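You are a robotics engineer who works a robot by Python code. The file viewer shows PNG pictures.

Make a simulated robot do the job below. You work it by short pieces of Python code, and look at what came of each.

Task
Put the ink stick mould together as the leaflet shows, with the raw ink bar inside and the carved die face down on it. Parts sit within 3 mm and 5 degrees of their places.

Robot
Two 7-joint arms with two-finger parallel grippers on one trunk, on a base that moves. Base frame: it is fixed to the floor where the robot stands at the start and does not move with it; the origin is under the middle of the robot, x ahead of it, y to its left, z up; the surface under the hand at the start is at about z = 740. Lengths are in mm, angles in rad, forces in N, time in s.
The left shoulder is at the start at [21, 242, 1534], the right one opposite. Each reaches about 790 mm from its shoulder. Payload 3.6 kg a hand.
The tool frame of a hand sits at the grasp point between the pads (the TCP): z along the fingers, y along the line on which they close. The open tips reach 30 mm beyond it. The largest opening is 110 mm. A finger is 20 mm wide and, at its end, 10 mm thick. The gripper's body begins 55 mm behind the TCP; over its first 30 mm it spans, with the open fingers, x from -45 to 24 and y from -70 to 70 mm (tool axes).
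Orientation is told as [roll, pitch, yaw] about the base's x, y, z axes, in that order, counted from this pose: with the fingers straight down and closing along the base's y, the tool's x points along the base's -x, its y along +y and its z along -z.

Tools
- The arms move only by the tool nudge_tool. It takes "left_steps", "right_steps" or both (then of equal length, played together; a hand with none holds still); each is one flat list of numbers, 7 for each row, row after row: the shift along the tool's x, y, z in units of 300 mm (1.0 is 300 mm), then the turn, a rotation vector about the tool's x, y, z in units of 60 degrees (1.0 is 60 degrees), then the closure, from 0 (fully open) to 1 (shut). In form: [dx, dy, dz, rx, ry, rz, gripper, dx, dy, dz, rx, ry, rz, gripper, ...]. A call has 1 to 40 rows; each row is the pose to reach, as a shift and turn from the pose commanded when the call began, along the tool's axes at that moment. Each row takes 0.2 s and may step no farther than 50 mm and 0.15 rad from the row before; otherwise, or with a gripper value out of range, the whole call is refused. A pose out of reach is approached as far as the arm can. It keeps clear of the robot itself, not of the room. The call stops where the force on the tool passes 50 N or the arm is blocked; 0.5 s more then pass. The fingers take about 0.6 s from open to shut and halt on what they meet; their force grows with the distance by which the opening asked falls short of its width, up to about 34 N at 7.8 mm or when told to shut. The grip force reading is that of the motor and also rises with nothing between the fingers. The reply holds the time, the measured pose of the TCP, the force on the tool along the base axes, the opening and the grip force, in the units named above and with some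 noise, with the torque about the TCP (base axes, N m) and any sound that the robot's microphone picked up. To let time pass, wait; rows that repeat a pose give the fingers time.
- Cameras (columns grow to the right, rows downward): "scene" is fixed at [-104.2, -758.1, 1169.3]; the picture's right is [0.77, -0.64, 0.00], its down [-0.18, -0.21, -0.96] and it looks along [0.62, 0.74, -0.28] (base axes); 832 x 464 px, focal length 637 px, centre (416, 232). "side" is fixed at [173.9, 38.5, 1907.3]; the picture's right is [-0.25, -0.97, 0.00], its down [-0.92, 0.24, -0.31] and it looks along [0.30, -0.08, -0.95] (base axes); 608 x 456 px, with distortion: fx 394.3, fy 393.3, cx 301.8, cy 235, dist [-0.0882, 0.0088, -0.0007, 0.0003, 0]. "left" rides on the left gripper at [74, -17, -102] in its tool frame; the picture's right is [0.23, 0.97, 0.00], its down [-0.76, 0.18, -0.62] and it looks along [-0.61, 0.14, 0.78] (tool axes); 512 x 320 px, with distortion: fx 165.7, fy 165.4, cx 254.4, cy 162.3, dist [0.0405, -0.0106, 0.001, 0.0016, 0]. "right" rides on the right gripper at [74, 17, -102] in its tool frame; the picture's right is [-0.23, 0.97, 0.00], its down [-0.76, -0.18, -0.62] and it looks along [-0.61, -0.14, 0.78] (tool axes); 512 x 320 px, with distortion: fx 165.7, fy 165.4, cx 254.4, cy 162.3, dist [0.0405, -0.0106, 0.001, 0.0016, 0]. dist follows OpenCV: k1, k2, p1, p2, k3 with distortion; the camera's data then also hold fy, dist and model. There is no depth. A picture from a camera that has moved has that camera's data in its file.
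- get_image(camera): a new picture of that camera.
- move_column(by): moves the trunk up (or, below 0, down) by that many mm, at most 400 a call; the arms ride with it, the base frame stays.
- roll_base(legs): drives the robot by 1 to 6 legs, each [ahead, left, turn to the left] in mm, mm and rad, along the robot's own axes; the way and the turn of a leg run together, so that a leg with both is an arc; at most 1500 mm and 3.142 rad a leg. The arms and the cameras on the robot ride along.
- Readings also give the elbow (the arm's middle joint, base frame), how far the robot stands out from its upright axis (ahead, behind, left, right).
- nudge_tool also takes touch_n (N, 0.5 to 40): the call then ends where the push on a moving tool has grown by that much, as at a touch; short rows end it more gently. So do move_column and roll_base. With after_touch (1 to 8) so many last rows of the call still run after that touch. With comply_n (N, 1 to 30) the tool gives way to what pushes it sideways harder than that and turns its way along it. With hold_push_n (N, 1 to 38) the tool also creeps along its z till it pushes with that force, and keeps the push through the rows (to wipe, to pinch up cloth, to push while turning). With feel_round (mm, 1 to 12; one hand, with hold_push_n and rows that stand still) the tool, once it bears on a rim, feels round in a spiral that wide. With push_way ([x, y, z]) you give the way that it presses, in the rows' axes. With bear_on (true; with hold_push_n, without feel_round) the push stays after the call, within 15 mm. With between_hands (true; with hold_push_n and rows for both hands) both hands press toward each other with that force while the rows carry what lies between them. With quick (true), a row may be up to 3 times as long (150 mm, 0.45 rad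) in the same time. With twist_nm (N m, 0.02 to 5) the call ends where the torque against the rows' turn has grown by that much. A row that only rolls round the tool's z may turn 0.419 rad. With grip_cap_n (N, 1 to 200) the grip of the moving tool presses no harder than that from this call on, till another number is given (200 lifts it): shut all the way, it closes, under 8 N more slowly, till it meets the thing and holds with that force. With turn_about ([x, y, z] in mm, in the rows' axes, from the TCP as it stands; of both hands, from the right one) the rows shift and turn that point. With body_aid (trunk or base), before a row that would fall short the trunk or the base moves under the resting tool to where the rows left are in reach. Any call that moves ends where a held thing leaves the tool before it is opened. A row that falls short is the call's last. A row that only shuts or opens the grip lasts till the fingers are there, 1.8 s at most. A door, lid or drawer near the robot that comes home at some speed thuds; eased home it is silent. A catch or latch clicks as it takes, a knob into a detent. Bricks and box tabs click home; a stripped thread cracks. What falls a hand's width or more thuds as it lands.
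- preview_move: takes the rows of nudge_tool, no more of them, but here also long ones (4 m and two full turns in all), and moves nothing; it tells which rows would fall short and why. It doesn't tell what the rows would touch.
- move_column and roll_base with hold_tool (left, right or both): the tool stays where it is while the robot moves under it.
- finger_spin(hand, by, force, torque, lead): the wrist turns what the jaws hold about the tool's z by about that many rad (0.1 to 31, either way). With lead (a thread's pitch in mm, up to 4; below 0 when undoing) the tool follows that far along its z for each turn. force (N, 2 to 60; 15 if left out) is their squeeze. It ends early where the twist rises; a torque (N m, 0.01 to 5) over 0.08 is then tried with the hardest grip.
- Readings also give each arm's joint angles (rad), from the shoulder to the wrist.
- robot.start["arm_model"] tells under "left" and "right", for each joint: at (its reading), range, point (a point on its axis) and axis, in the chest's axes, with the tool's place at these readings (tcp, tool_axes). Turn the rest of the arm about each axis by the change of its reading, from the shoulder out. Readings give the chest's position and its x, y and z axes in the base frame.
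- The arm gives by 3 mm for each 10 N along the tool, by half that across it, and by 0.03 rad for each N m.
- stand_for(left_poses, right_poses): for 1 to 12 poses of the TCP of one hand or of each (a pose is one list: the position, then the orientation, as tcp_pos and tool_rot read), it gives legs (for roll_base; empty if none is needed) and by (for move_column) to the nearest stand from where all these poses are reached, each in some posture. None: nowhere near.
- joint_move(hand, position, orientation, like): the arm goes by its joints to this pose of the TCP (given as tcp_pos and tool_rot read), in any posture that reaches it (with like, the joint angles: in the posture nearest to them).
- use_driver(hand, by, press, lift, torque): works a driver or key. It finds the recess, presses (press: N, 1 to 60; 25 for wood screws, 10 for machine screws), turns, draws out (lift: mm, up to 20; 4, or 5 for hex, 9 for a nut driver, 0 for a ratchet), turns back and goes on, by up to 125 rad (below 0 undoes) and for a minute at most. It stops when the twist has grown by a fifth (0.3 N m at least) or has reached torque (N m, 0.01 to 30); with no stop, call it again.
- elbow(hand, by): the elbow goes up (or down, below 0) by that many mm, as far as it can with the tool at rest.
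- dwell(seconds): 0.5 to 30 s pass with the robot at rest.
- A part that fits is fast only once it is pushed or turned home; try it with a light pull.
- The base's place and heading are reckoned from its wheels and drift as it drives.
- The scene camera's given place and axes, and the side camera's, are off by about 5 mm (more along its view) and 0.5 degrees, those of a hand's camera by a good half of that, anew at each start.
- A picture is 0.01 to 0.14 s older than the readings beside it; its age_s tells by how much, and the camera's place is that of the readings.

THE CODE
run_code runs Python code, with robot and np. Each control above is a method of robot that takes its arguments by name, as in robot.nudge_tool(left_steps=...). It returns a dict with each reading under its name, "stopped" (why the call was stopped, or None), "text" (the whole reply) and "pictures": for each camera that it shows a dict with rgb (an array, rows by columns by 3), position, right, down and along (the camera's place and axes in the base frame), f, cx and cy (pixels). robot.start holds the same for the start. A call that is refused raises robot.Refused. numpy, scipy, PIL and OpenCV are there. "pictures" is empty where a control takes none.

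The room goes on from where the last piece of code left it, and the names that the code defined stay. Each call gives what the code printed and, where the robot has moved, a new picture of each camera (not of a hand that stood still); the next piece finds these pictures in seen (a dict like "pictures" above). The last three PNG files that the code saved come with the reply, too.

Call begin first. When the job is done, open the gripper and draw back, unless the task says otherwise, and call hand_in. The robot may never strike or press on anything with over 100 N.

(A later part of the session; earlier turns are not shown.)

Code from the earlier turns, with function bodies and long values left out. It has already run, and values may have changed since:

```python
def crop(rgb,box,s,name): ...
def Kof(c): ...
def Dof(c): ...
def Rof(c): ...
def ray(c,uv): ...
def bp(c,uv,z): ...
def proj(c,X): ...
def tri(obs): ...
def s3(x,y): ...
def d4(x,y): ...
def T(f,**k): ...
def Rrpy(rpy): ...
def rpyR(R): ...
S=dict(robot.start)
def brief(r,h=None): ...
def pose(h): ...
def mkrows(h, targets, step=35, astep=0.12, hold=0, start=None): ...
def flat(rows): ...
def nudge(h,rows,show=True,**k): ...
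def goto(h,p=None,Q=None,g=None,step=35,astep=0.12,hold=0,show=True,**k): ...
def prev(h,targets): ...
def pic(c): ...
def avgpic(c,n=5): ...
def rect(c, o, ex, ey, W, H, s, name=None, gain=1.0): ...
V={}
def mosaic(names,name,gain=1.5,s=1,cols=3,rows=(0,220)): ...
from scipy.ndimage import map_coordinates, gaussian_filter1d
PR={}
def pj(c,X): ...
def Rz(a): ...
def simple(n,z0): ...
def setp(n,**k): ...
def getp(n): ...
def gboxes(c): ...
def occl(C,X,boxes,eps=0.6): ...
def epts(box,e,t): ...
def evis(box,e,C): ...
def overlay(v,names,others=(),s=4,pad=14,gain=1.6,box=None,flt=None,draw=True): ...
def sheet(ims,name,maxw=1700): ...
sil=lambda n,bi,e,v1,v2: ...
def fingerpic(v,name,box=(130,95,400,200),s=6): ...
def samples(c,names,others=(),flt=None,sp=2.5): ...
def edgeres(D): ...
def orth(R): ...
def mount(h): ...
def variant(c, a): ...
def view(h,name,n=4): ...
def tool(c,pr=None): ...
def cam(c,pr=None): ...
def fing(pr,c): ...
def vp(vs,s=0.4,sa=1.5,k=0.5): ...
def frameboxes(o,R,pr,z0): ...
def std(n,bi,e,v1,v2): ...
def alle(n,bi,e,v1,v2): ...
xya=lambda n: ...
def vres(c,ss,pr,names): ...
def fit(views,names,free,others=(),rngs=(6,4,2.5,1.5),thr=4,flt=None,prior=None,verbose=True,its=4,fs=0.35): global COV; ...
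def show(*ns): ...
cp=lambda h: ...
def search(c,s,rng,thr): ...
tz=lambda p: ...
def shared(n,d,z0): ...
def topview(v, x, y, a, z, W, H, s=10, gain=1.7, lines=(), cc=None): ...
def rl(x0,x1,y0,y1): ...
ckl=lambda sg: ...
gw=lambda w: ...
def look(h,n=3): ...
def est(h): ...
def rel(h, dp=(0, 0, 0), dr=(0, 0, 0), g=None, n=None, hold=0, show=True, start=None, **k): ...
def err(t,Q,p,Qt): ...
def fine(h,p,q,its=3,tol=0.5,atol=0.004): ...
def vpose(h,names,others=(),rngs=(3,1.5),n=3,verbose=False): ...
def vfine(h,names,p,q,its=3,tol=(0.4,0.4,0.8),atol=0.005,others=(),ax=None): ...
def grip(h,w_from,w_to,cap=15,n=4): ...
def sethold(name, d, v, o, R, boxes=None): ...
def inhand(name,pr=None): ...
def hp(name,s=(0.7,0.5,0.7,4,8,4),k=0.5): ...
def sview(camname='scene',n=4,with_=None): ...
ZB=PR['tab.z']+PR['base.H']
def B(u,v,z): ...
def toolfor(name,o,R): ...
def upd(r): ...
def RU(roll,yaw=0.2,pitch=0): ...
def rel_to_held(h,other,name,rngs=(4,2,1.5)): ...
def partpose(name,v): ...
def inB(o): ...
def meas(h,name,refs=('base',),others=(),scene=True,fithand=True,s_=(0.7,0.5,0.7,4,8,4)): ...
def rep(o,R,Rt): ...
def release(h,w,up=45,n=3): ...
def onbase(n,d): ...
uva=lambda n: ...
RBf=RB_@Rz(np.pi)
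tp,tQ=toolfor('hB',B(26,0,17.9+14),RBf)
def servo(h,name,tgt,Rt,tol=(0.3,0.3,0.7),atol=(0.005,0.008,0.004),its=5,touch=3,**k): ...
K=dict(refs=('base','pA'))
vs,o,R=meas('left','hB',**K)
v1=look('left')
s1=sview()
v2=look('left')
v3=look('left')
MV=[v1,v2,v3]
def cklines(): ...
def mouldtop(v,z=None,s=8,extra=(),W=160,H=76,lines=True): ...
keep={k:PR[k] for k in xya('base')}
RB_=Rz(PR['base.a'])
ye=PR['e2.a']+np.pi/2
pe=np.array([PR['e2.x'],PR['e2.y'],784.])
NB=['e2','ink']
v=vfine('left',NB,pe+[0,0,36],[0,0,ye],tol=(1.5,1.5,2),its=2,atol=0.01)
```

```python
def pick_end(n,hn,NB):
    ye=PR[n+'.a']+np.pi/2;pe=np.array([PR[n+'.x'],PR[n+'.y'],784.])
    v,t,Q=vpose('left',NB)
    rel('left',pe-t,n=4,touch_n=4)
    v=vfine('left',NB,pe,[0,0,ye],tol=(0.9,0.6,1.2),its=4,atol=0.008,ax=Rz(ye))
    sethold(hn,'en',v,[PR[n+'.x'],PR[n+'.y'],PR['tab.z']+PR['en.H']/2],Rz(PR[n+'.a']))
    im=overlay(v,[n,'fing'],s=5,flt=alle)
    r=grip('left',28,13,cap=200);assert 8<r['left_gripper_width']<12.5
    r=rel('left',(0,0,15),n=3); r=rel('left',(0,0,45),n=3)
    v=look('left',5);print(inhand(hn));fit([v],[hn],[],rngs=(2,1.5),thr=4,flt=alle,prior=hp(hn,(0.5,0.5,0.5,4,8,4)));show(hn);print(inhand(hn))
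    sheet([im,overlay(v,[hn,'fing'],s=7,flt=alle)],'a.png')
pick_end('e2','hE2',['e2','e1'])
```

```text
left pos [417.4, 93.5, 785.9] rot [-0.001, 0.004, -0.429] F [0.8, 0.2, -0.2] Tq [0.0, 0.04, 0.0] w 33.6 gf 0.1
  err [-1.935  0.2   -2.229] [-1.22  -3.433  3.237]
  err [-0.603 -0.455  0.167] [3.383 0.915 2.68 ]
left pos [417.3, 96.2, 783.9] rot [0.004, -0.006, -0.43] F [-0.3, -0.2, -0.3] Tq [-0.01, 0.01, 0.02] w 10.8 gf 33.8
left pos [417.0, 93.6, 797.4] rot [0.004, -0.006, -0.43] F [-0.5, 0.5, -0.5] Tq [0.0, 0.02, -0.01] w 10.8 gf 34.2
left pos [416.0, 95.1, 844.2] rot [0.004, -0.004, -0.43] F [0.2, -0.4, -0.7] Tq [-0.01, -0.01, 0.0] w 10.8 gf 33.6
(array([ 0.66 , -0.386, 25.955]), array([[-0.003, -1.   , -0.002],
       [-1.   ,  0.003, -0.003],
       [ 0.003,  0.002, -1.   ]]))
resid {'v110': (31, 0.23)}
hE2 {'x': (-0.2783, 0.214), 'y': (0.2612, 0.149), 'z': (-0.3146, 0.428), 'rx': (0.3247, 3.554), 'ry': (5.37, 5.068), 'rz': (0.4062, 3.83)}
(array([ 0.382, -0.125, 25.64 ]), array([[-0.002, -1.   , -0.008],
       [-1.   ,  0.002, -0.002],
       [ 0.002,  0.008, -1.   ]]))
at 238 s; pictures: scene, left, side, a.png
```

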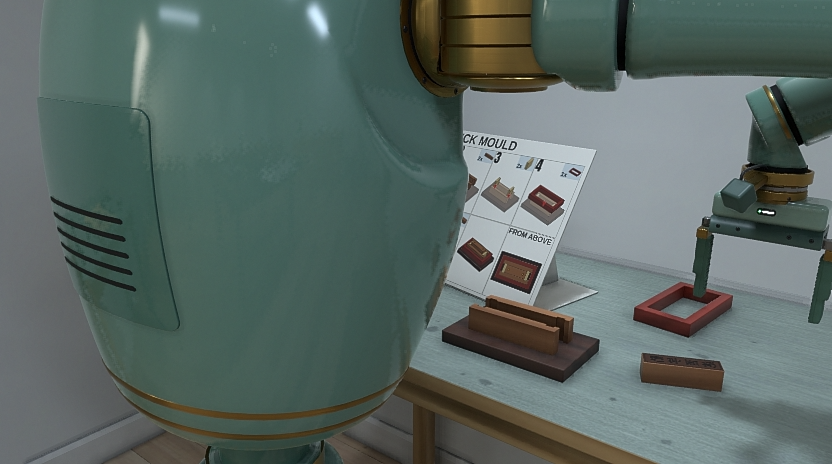

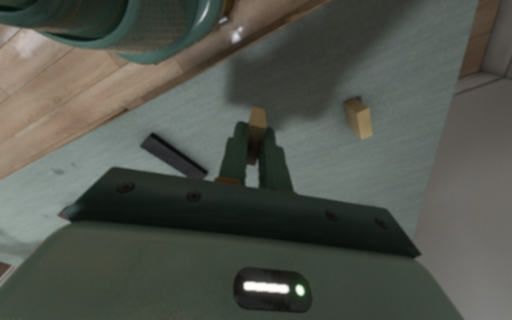

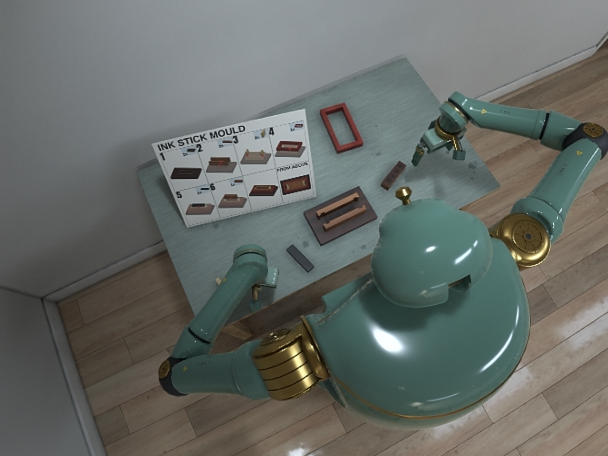

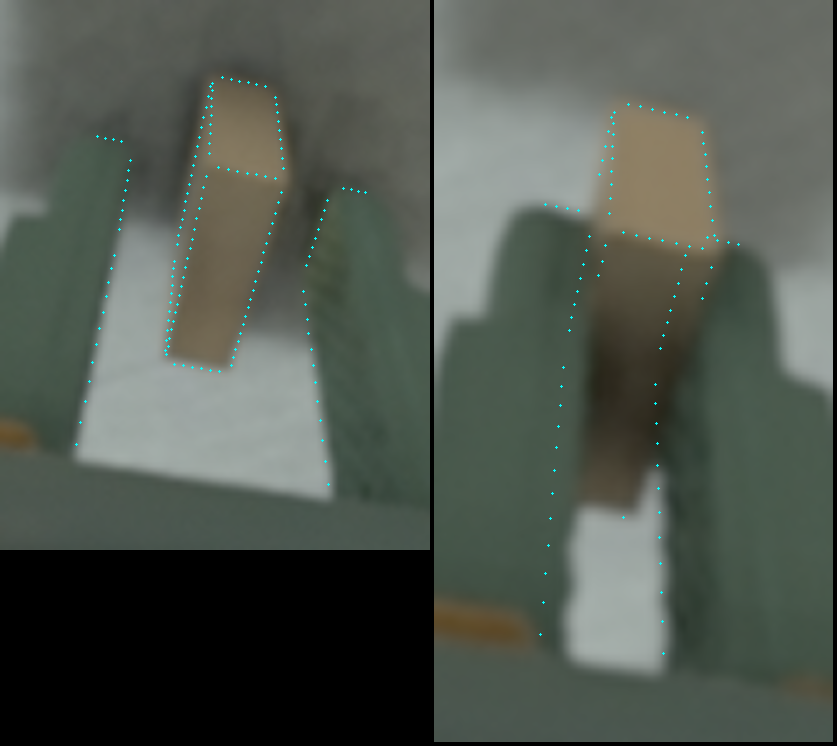

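```python
rv=[k for k in V if k.startswith('v') and V[k]['hand']=='right' and 24<int(k[1:])<31];print(rv)
keep=dict(PR)
fit(rv,['e2'],xya('e2')+['en.W','en.L','en.H'],rngs=(2,1.5),thr=5,flt=alle,prior=vp(rv));show('en')
PR.update(keep)
def prof(v,u0,u1,vr,z):
    c=cam(V[v]);vv=np.arange(vr[0],vr[1],0.1);o=0
    for u in np.linspace(u0,u1,5):
        X=np.array([B(u,x,0) for x in vv]);X[:,2]=z;uv=pj(c,X)
        o=o+np.stack([map_coordinates(V[v]['rgb'][...,ch],[uv[:,1],uv[:,0]],order=3) for ch in range(3)],-1)/5
    return vv,o
for v in MV[1:]:
  for u0,u1 in((-18.3,-17),(17,18.3)):
    for sg in(1,-1):
        vv,p=prof(v,u0,u1,(sg*56-10,sg*56+10),PR['zb']+PR['ck.H'])
        out=[]
        for gm in(1,2.2):
            y=((p/255)**gm)[:,0];g=np.gradient(gaussian_filter1d(y,2));a=vv[:100][g[:100].argmin()];b=vv[100:][g[100:].argmax()];out.append((round(a,1),round(b,1),round(b-a,1)))
        print(v,u0,sg,out)
sheet([mouldtop(MV[2],s=10,lines=False),overlay(rv[-2],['e2'],s=5,draw=False)],'a.png')
```

```text
['v25', 'v26', 'v27', 'v28', 'v29', 'v30']
resid {'v25': (120, 0.12), 'v26': (115, 0.12), 'v27': (158, 0.15), 'v28': (162, 0.18), 'v29': (159, 0.14), 'v30': (92, 0.12)}
en {'W': (11.45, 0.048), 'L': (36.71, 0.088), 'H': (35.6, 0.129)}
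v103 -18.3 1 [(np.float64(50.6), np.float64(63.0), np.float64(12.4)), (np.float64(50.3), np.float64(63.5), np.float64(13.2))]
v103 -18.3 -1 [(np.float64(-62.2), np.float64(-49.4), np.float64(12.8)), (np.float64(-62.5), np.float64(-49.2), np.float64(13.3))]
v103 17 1 [(np.float64(50.2), np.float64(57.5), np.float64(7.3)), (np.float64(49.8), np.float64(57.6), np.float64(7.8))]
v103 17 -1 [(np.float64(-62.2), np.float64(-49.7), np.float64(12.5)), (np.float64(-62.4), np.float64(-49.6), np.float64(12.8))]
v104 -18.3 1 [(np.float64(50.6), np.float64(62.9), np.float64(12.3)), (np.float64(50.2), np.float64(63.4), np.float64(13.2))]
v104 -18.3 -1 [(np.float64(-62.1), np.float64(-49.6), np.float64(12.5)), (np.float64(-62.5), np.float64(-49.4), np.float64(13.1))]
v104 17 1 [(np.float64(50.3), np.float64(63.1), np.float64(12.8)), (np.float64(50.0), np.float64(63.4), np.float64(13.4))]
v104 17 -1 [(np.float64(-62.3), np.float64(-49.8), np.float64(12.5)), (np.float64(-62.7), np.float64(-49.5), np.float64(13.2))]
at 238 s; pictures: a.png
```

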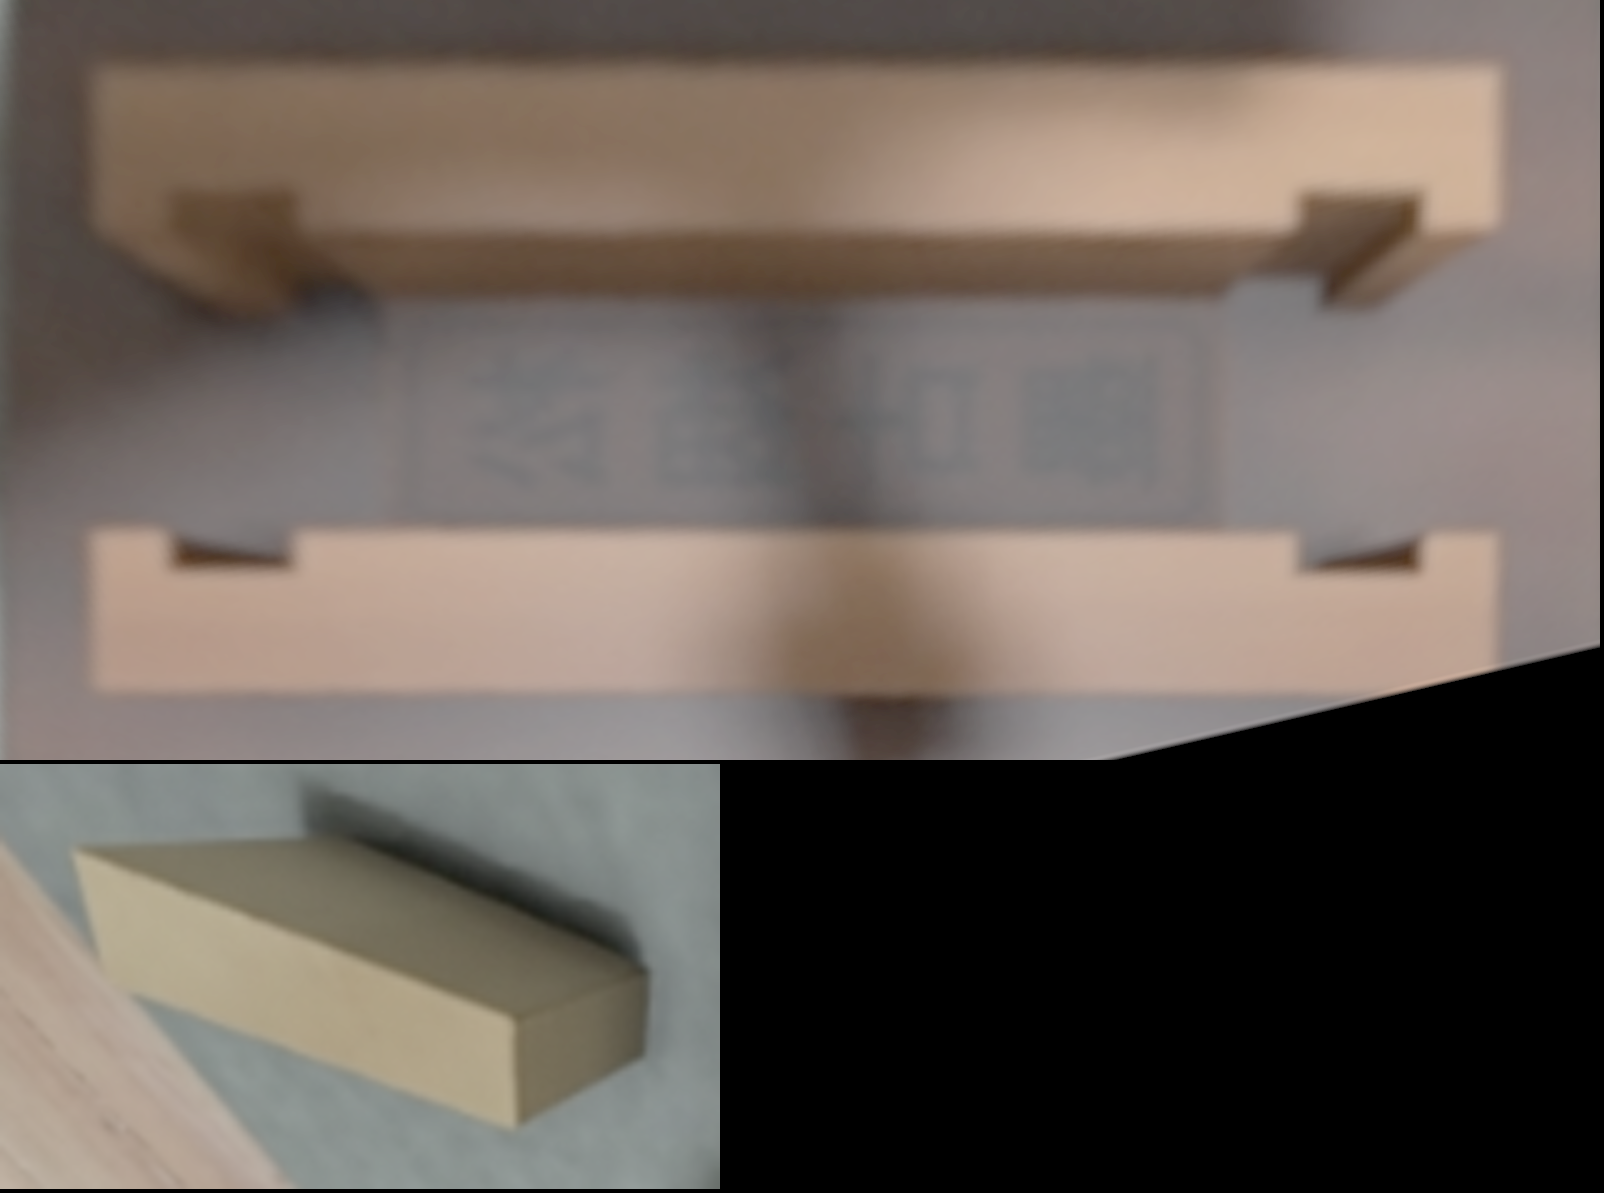

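```python
setp('en',W=11.5,L=36.8,H=35.6)
GV=56.4
ckl=lambda sg:rl(-8,8,-70,70)+rl(sg*4,sg*8,49.9,62.9)+rl(sg*4,sg*8,-62.9,-49.9)
def slot(sg):
    pts=[np.array([PR[n+'.u'],PR[n+'.v']])+Rz(PR[n+'.a'])[:2,:2]@[s*6,sg*GV] for n,s in(('pA',1),('pB',-1))]
    d=pts[1]-pts[0];return (pts[0]+pts[1])/2,np.arctan2(d[1],d[0])
RE=RB_@Rz(-np.pi/2)
cs,ca=slot(-1);print(cs,ca)
ZT=PR['zb']-ZB+35.9+17.8   # centre height of an end piece whose foot is level with the cheeks' tops
tp,tQ=toolfor('hE2',B(cs[0],cs[1],ZT+12),RE);print(tp,rpyR(tQ))
r=nudge('left',mkrows('left',[([500,-20,866],tQ,None),([tp[0],tp[1],868],tQ,None)],step=20,astep=0.1))
assert not r['stopped']
K=dict(refs=('base','pA','pB'),s_=(0.3,0.15,0.4,3,4,3))
vs,o,R=servo('left','hE2',(cs[0],cs[1],ZT+5),RE,its=1,**K);show('hE2')
sheet([overlay(vs[0],['hE2','pA','pB','base'],s=4,flt=alle),overlay(vs[1],['hE2','pA','pB','base'],s=5,flt=alle)],'b.png')
```

```text
[ -0.293 -55.984] -0.004349085898431733
[ 584.457 -246.267  851.486] [-0.002 -0.008  0.209]
left pos [583.4, -246.1, 869.3] rot [-0.005, -0.004, 0.213] F [-1.2, -0.3, -0.5] Tq [-0.01, 0.0, 0.01] w 10.8 gf 33.4
  at [ -1.92  -55.929  83.246] tilt/yaw mrad [-2.521 -0.123  2.747]
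  at [  1.13  -57.062  58.664] tilt/yaw mrad [-2.857  0.189  2.636]
hE2 {'x': (-0.015, 0.178), 'y': (0.1908, 0.099), 'z': (-0.4612, 0.233), 'rx': (0.9022, 2.771), 'ry': (-0.3698, 3.778), 'rz': (0.778, 2.84)}
at 245 s; pictures: scene, left, side, b.png
```

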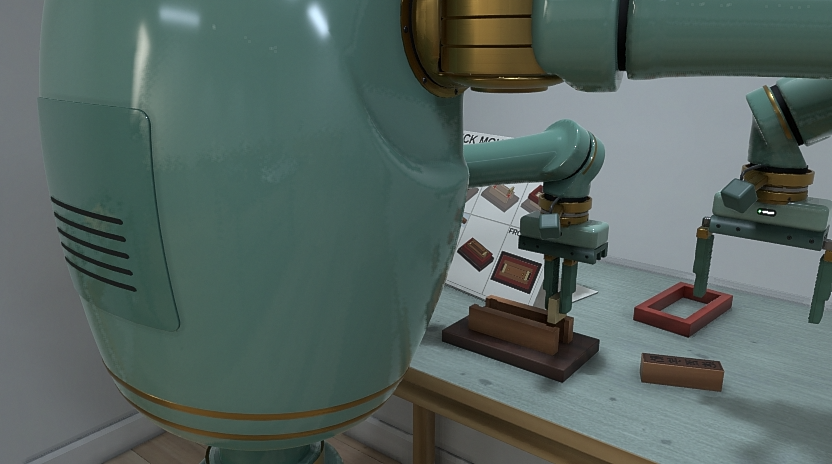

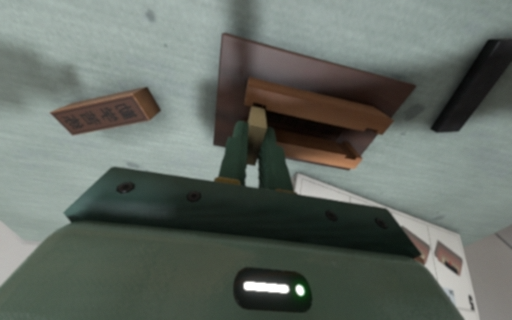

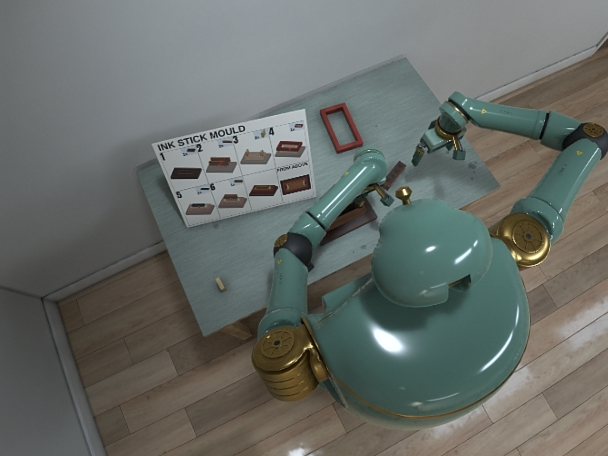

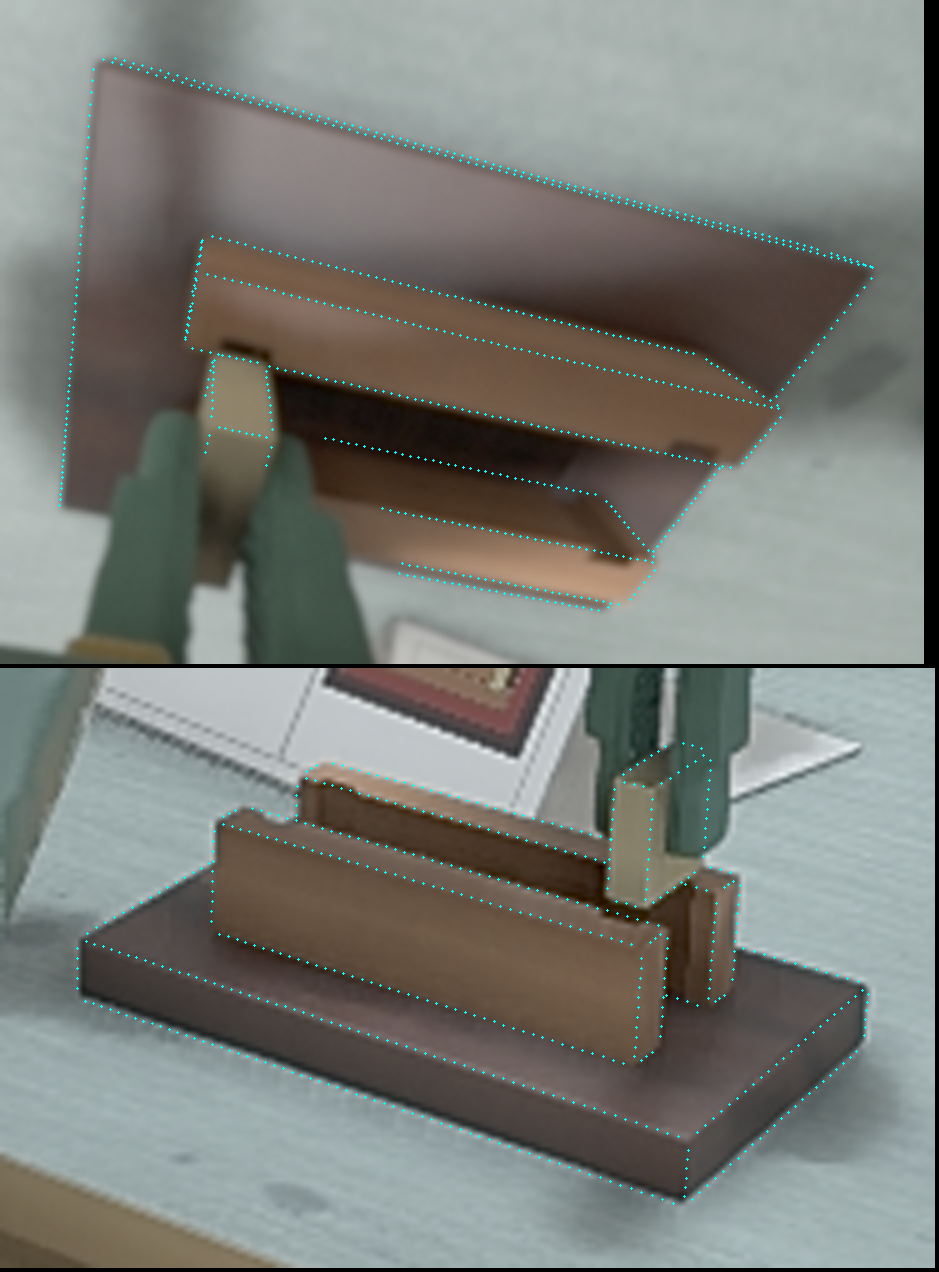

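```python
def trim_scene(s,names,others=()):
    fit([s],names,[],others=others,rngs=(2,1.5),thr=5,flt=std,prior={f'scene.c{j}':(PR[f'scene.c{j}'],(1,1,1,1.5,1.5,1)[j]) for j in range(6)})
trim_scene(vs[1],['base','pA','pB'],['hE2']);show('scene')
vs,o,R=servo('left','hE2',(cs[0],cs[1],ZT+1.3),RE,tol=(0.35,0.25,0.8),atol=(0.007,0.008,0.008),its=8,touch=None,**K)
def zoomend(v,sg,hn,s=14):
    W=36;H=56;c0=B(0,sg*GV,0)
    L_=[(x0,y0-sg*GV,x1,y1-sg*GV) for x0,y0,x1,y1 in cklines()]
    return topview(v,c0[0],c0[1],PR['base.a'],PR['zb']+35.9,W,H,s=s,gain=2,lines=L_)
sheet([zoomend(vs[0],-1,'hE2'),overlay(vs[1],['hE2','pA','pB'],s=7,flt=alle)],'b.png')
```

```text
resid {'s114': (233, 0.24)}
scene {'c0': (1.3757, 0.413), 'c1': (-1.4434, 0.411), 'c2': (3.1198, 0.461), 'c3': (4.92, 0.435), 'c4': (-1.3425, 0.438), 'c5': (4.86, 0.476)}
  at [  1.174 -57.062  58.588] tilt/yaw mrad [-2.633  0.074  2.626]
  at [  0.118 -57.168  55.135] tilt/yaw mrad [-2.742  0.2    2.44 ]
  at [  0.015 -56.559  54.596] tilt/yaw mrad [-2.332  0.447  3.234]
  at [ -0.189 -55.971  54.98 ] tilt/yaw mrad [-1.249  0.652  3.16 ]
at 248 s; pictures: scene, left, side, b.png
```

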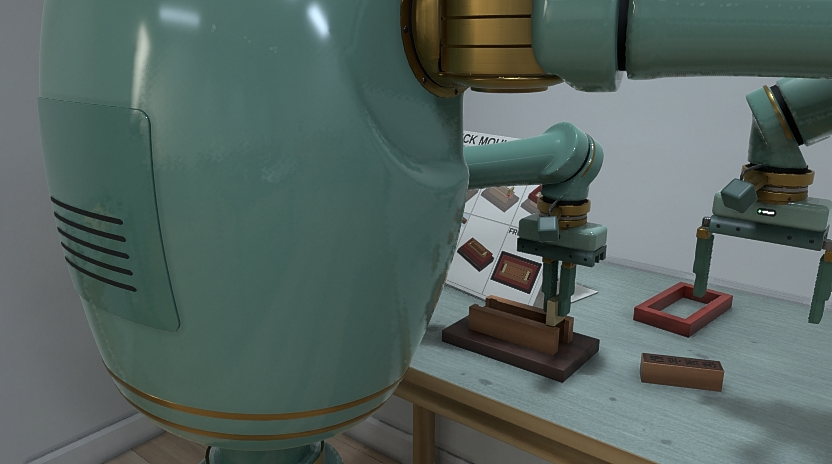

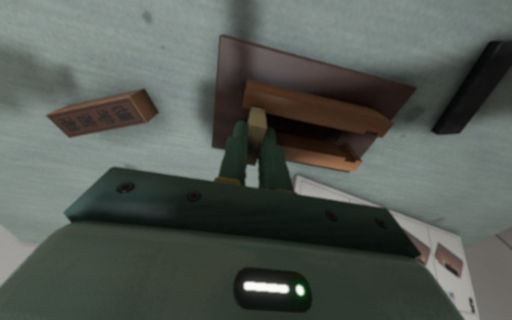

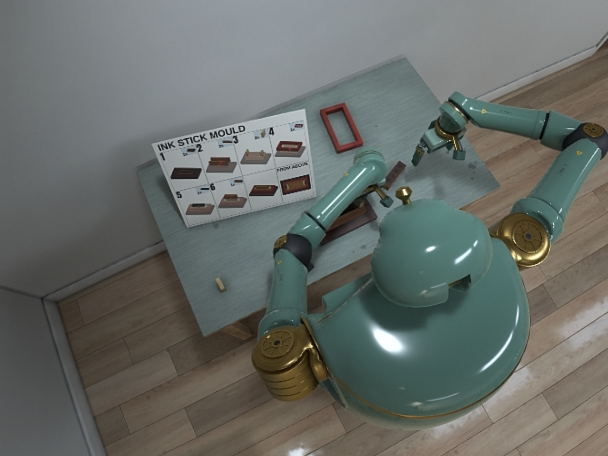

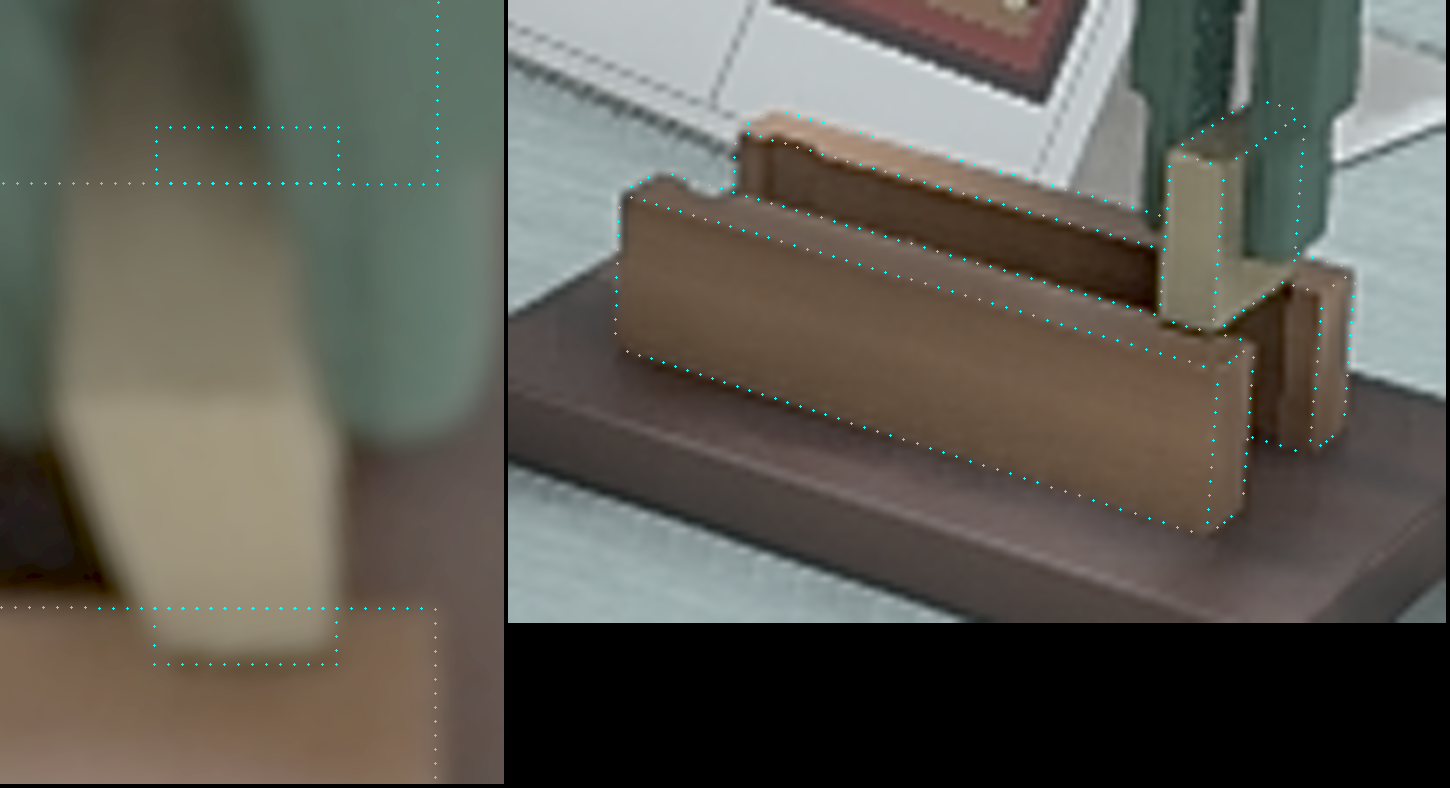

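```python
r=rel('left',(0,0,-3.5),n=3)
vs,o,R=meas('left','hE2',**K);rep(o,R,RE);print(S['left_mean force'],'depth',ZT-inB(o)[2])
sheet([zoomend(vs[0],-1,'hE2'),overlay(vs[1],['hE2','pA','pB'],s=7,flt=alle)],'b.png')
```

```text
left pos [584.6, -246.2, 837.3] rot [-0.005, -0.004, 0.211] F [0.5, 0.0, -1.1] Tq [0.04, 0.01, 0.03] w 10.8 gf 33.8
  at [  0.245 -56.01   51.903] tilt/yaw mrad [-2.5    0.668  2.824]
[0.09, 0.43, -0.31] depth 2.1967328426738533
at 250 s; pictures: scene, left, side, b.png
```

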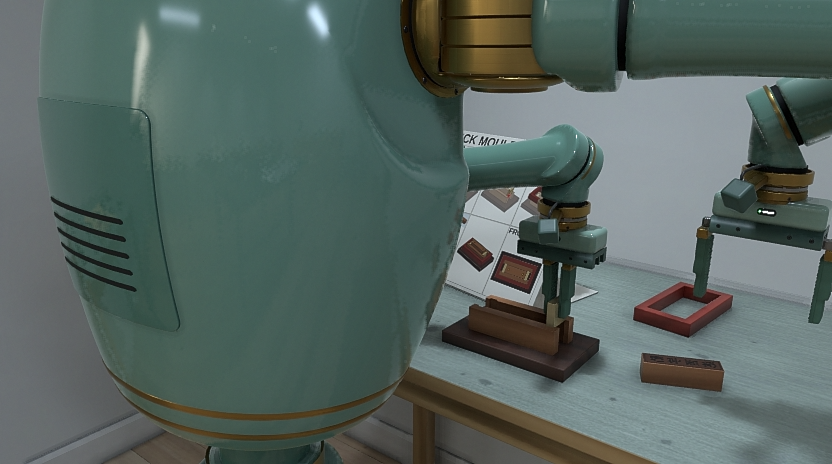

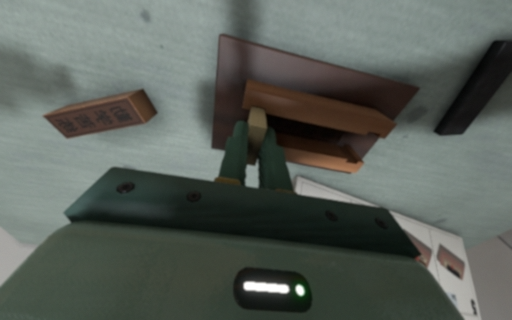

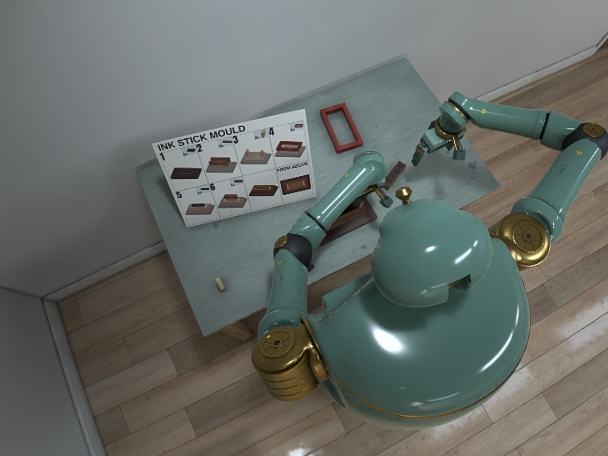

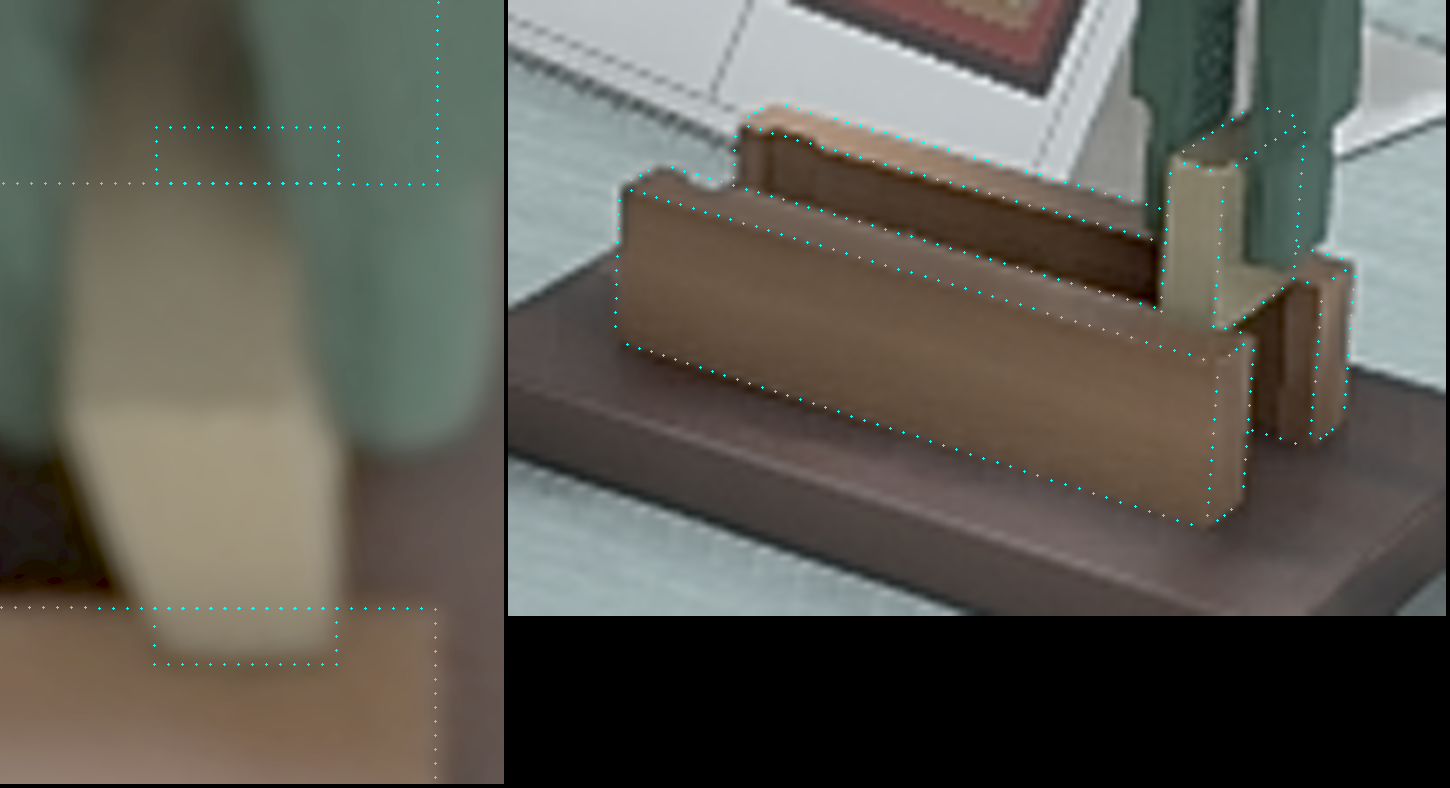

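```python
def feed(h,name,uv,zend,Rt,o,step=4,fmax=2.5,**k):
    for i in range(20):
        p=inB(o);dz=max(-step,zend-p[2])
        if dz>-0.6: break
        e=np.clip((np.array(uv)-p[:2])*0.6,-0.8,0.8)
        r=rel(h,Rz(PR['base.a'])@[e[0],e[1],dz],n=3,show=False)
        vs,o,R=meas(h,name,**k);F=np.array(S[h+'_mean force']);print(inB(o),'F',F)
        if r['stopped'] or np.linalg.norm(F)>fmax: print('force');break
    return vs,o,R
vs,o,R=feed('left','hE2',cs,18.5,RE,o,**K)
sheet([zoomend(vs[0],-1,'hE2'),overlay(vs[1],['hE2','pA','pB'],s=7,flt=alle)],'b.png')
```

```text
[ -1.008 -55.815  47.031] F [-0.03  0.51  0.01]
[ -0.424 -55.692  43.628] F [-0.02  0.29  0.15]
[ -0.437 -55.973  40.328] F [ 0.16  0.37 -0.12]
[ -0.688 -55.703  35.243] F [ 0.22 -0.25 -0.34]
[  0.066 -55.914  31.713] F [0.46 0.16 0.15]
[  0.32  -55.599  28.273] F [ 0.08 -0.52  0.1 ]
[ -0.386 -55.983  23.681] F [ 0.03  0.16 -0.02]
[ -0.983 -56.18   20.827] F [-0.18  0.13 -0.22]
[ -0.158 -56.225  18.069] F [-0.33  0.28  1.26]
at 262 s; pictures: scene, left, side, b.png
```

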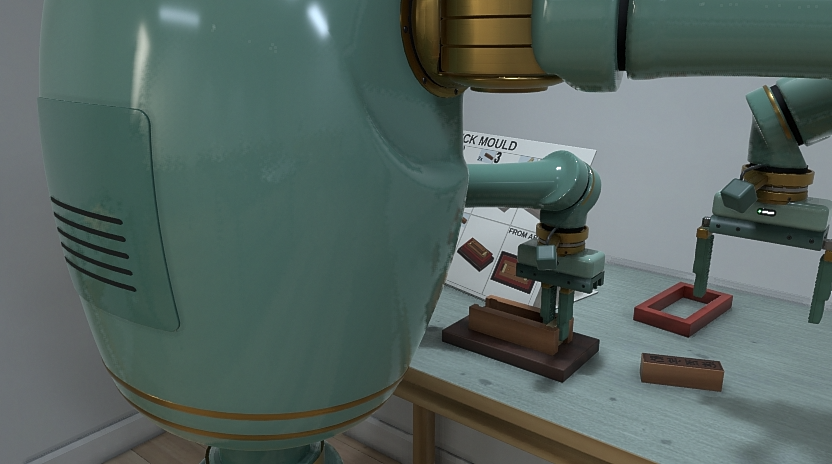

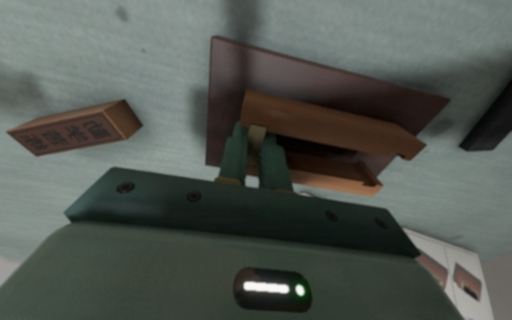

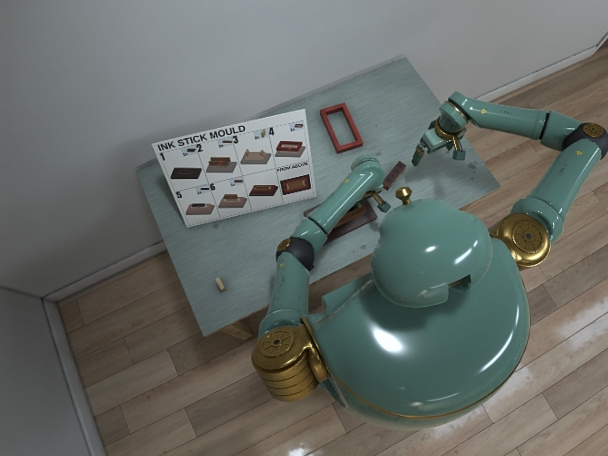

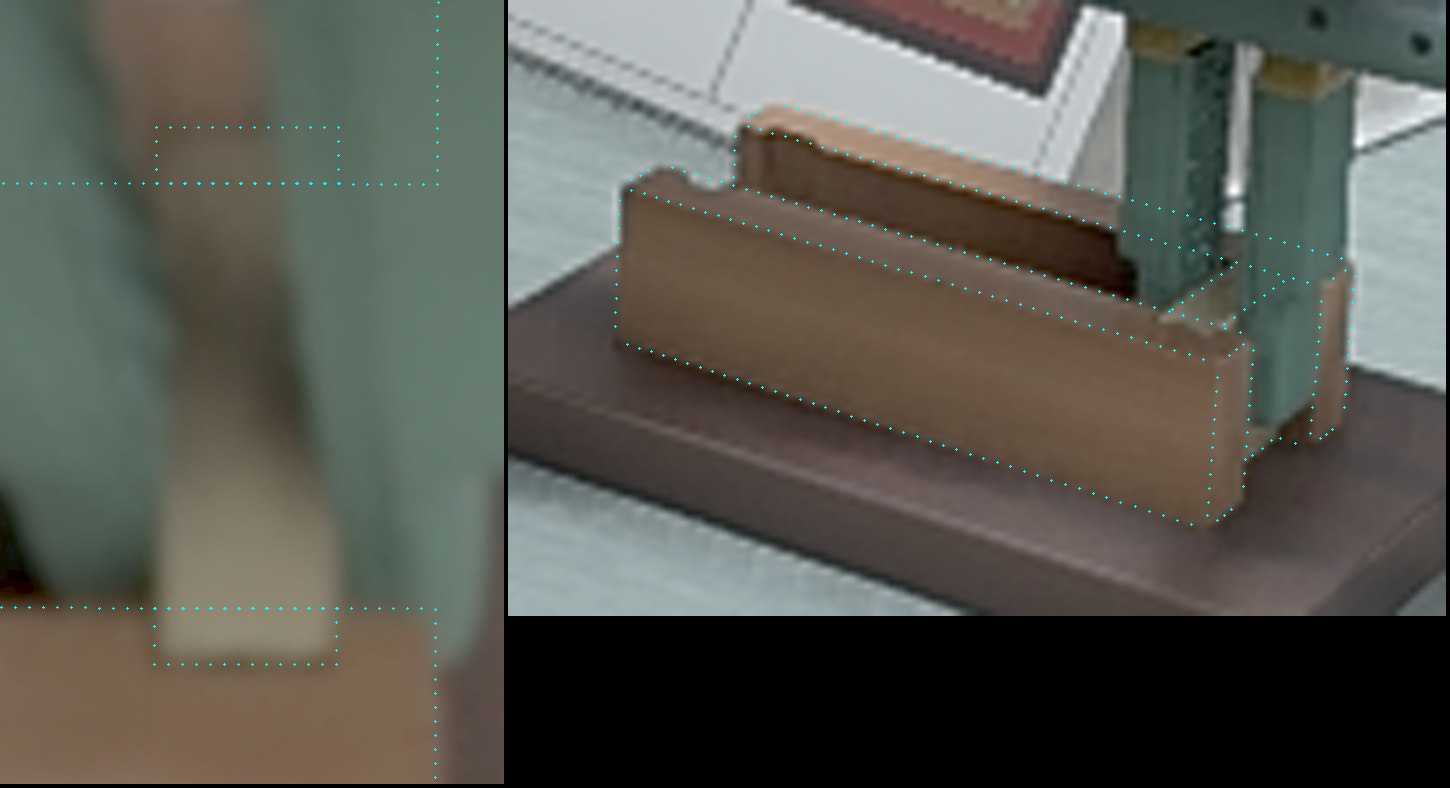

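```python
release('left',22,up=48)
setp('pE2',u=-0.2,v=-56.1,a=-np.pi/2,z=0);onbase('pE2','en')
def survey(h,names,poses,free=None,fitbase=True):
    vs=[]
    for p,q,g in poses:
        goto(h,p,q,g,show=False);vs.append(look(h))
    fr=[k for n in (names if free is None else free) for k in uva(n)]
    pri={**vp(vs,0.6,1.8),**{k:(PR[k],(0.04 if k.endswith('.a') else 3)) for k in fr}}
    fit(vs,['base']+names,xya('base') if fitbase else [],rngs=(2.5,1.5),thr=4,flt=std,prior=pri);show(*names,'base')
    return vs
MV=survey('left',['pA','pB','pE2'],[(B(12,-10,92),RU(0,0.21),gw(110)),(B(45,15,92),RU(0,0.21),gw(110))])
s1=sview()
sheet([mouldtop(v) for v in MV],'b.png')
ye=PR['e1.a']+np.pi/2;pe=np.array([PR['e1.x'],PR['e1.y'],784.]);print(ye)
nudge('left',mkrows('left',[([520,0,865],None,gw(34)),(pe+[0,0,70],Rrpy([0,0,ye]),None)]))
v=vfine('left',['e1'],pe+[0,0,36],[0,0,ye],tol=(1.5,1.5,2),its=2,atol=0.01)
fit([v],['e1'],xya('e1'),rngs=(2,1.5),thr=5,flt=std);print(getp('e1'))
sheet([overlay(v,['e1','fing'],s=4,flt=alle)],'a.png')
```

```text
left pos [586.7, -246.2, 802.3] rot [-0.005, -0.004, 0.211] F [0.3, -0.6, 0.2] Tq [-0.04, -0.02, 0.01] w 21.8 gf 0.0
left pos [585.3, -246.8, 849.9] rot [-0.005, -0.004, 0.211] F [0.0, 0.2, 1.2] Tq [-0.02, 0.03, -0.01] w 21.8 gf 0.1
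resid {'v143': (404, 0.12), 'v144': (454, 0.21)}
pA {'u': (-23.37, 0.109), 'v': (0.4998, 0.138), 'a': (-0.0074, 0.002), 'z': (0.0,)}
pB {'u': (23.0, 0.136), 'v': (0.4291, 0.162), 'a': (-0.0024, 0.002), 'z': (0.0,)}
pE2 {'u': (-0.5226, 0.211), 'v': (-56.4, 0.139), 'a': (-1.5738, 0.008), 'z': (0.0,)}
base {'x': (572.76, 0.448), 'y': (-191.95, 0.465), 'a': (0.2112, 0.002), 'W': (119.25,), 'L': (198.92,), 'H': (19.67,)}
0.2945093701925954
left pos [451.9, 209.8, 856.0] rot [0.003, -0.004, 0.289] F [0.8, -0.4, -0.1] Tq [0.01, 0.01, 0.0] w 34.0 gf 0.1
  err [ -0.612   1.696 -35.486] [-6.173  2.794  5.087]
  err [ 0.122 -1.705 -0.631] [ 0.92  -4.725 -3.982]
  err [-0.38  -0.858  0.634] [6.011 0.42  4.255]
resid {'v148': (44, 0.14)}
{'x': 451.86, 'y': 210.98, 'a': -1.2888}
at 274 s; pictures: scene, left, side, b.png, a.png
```

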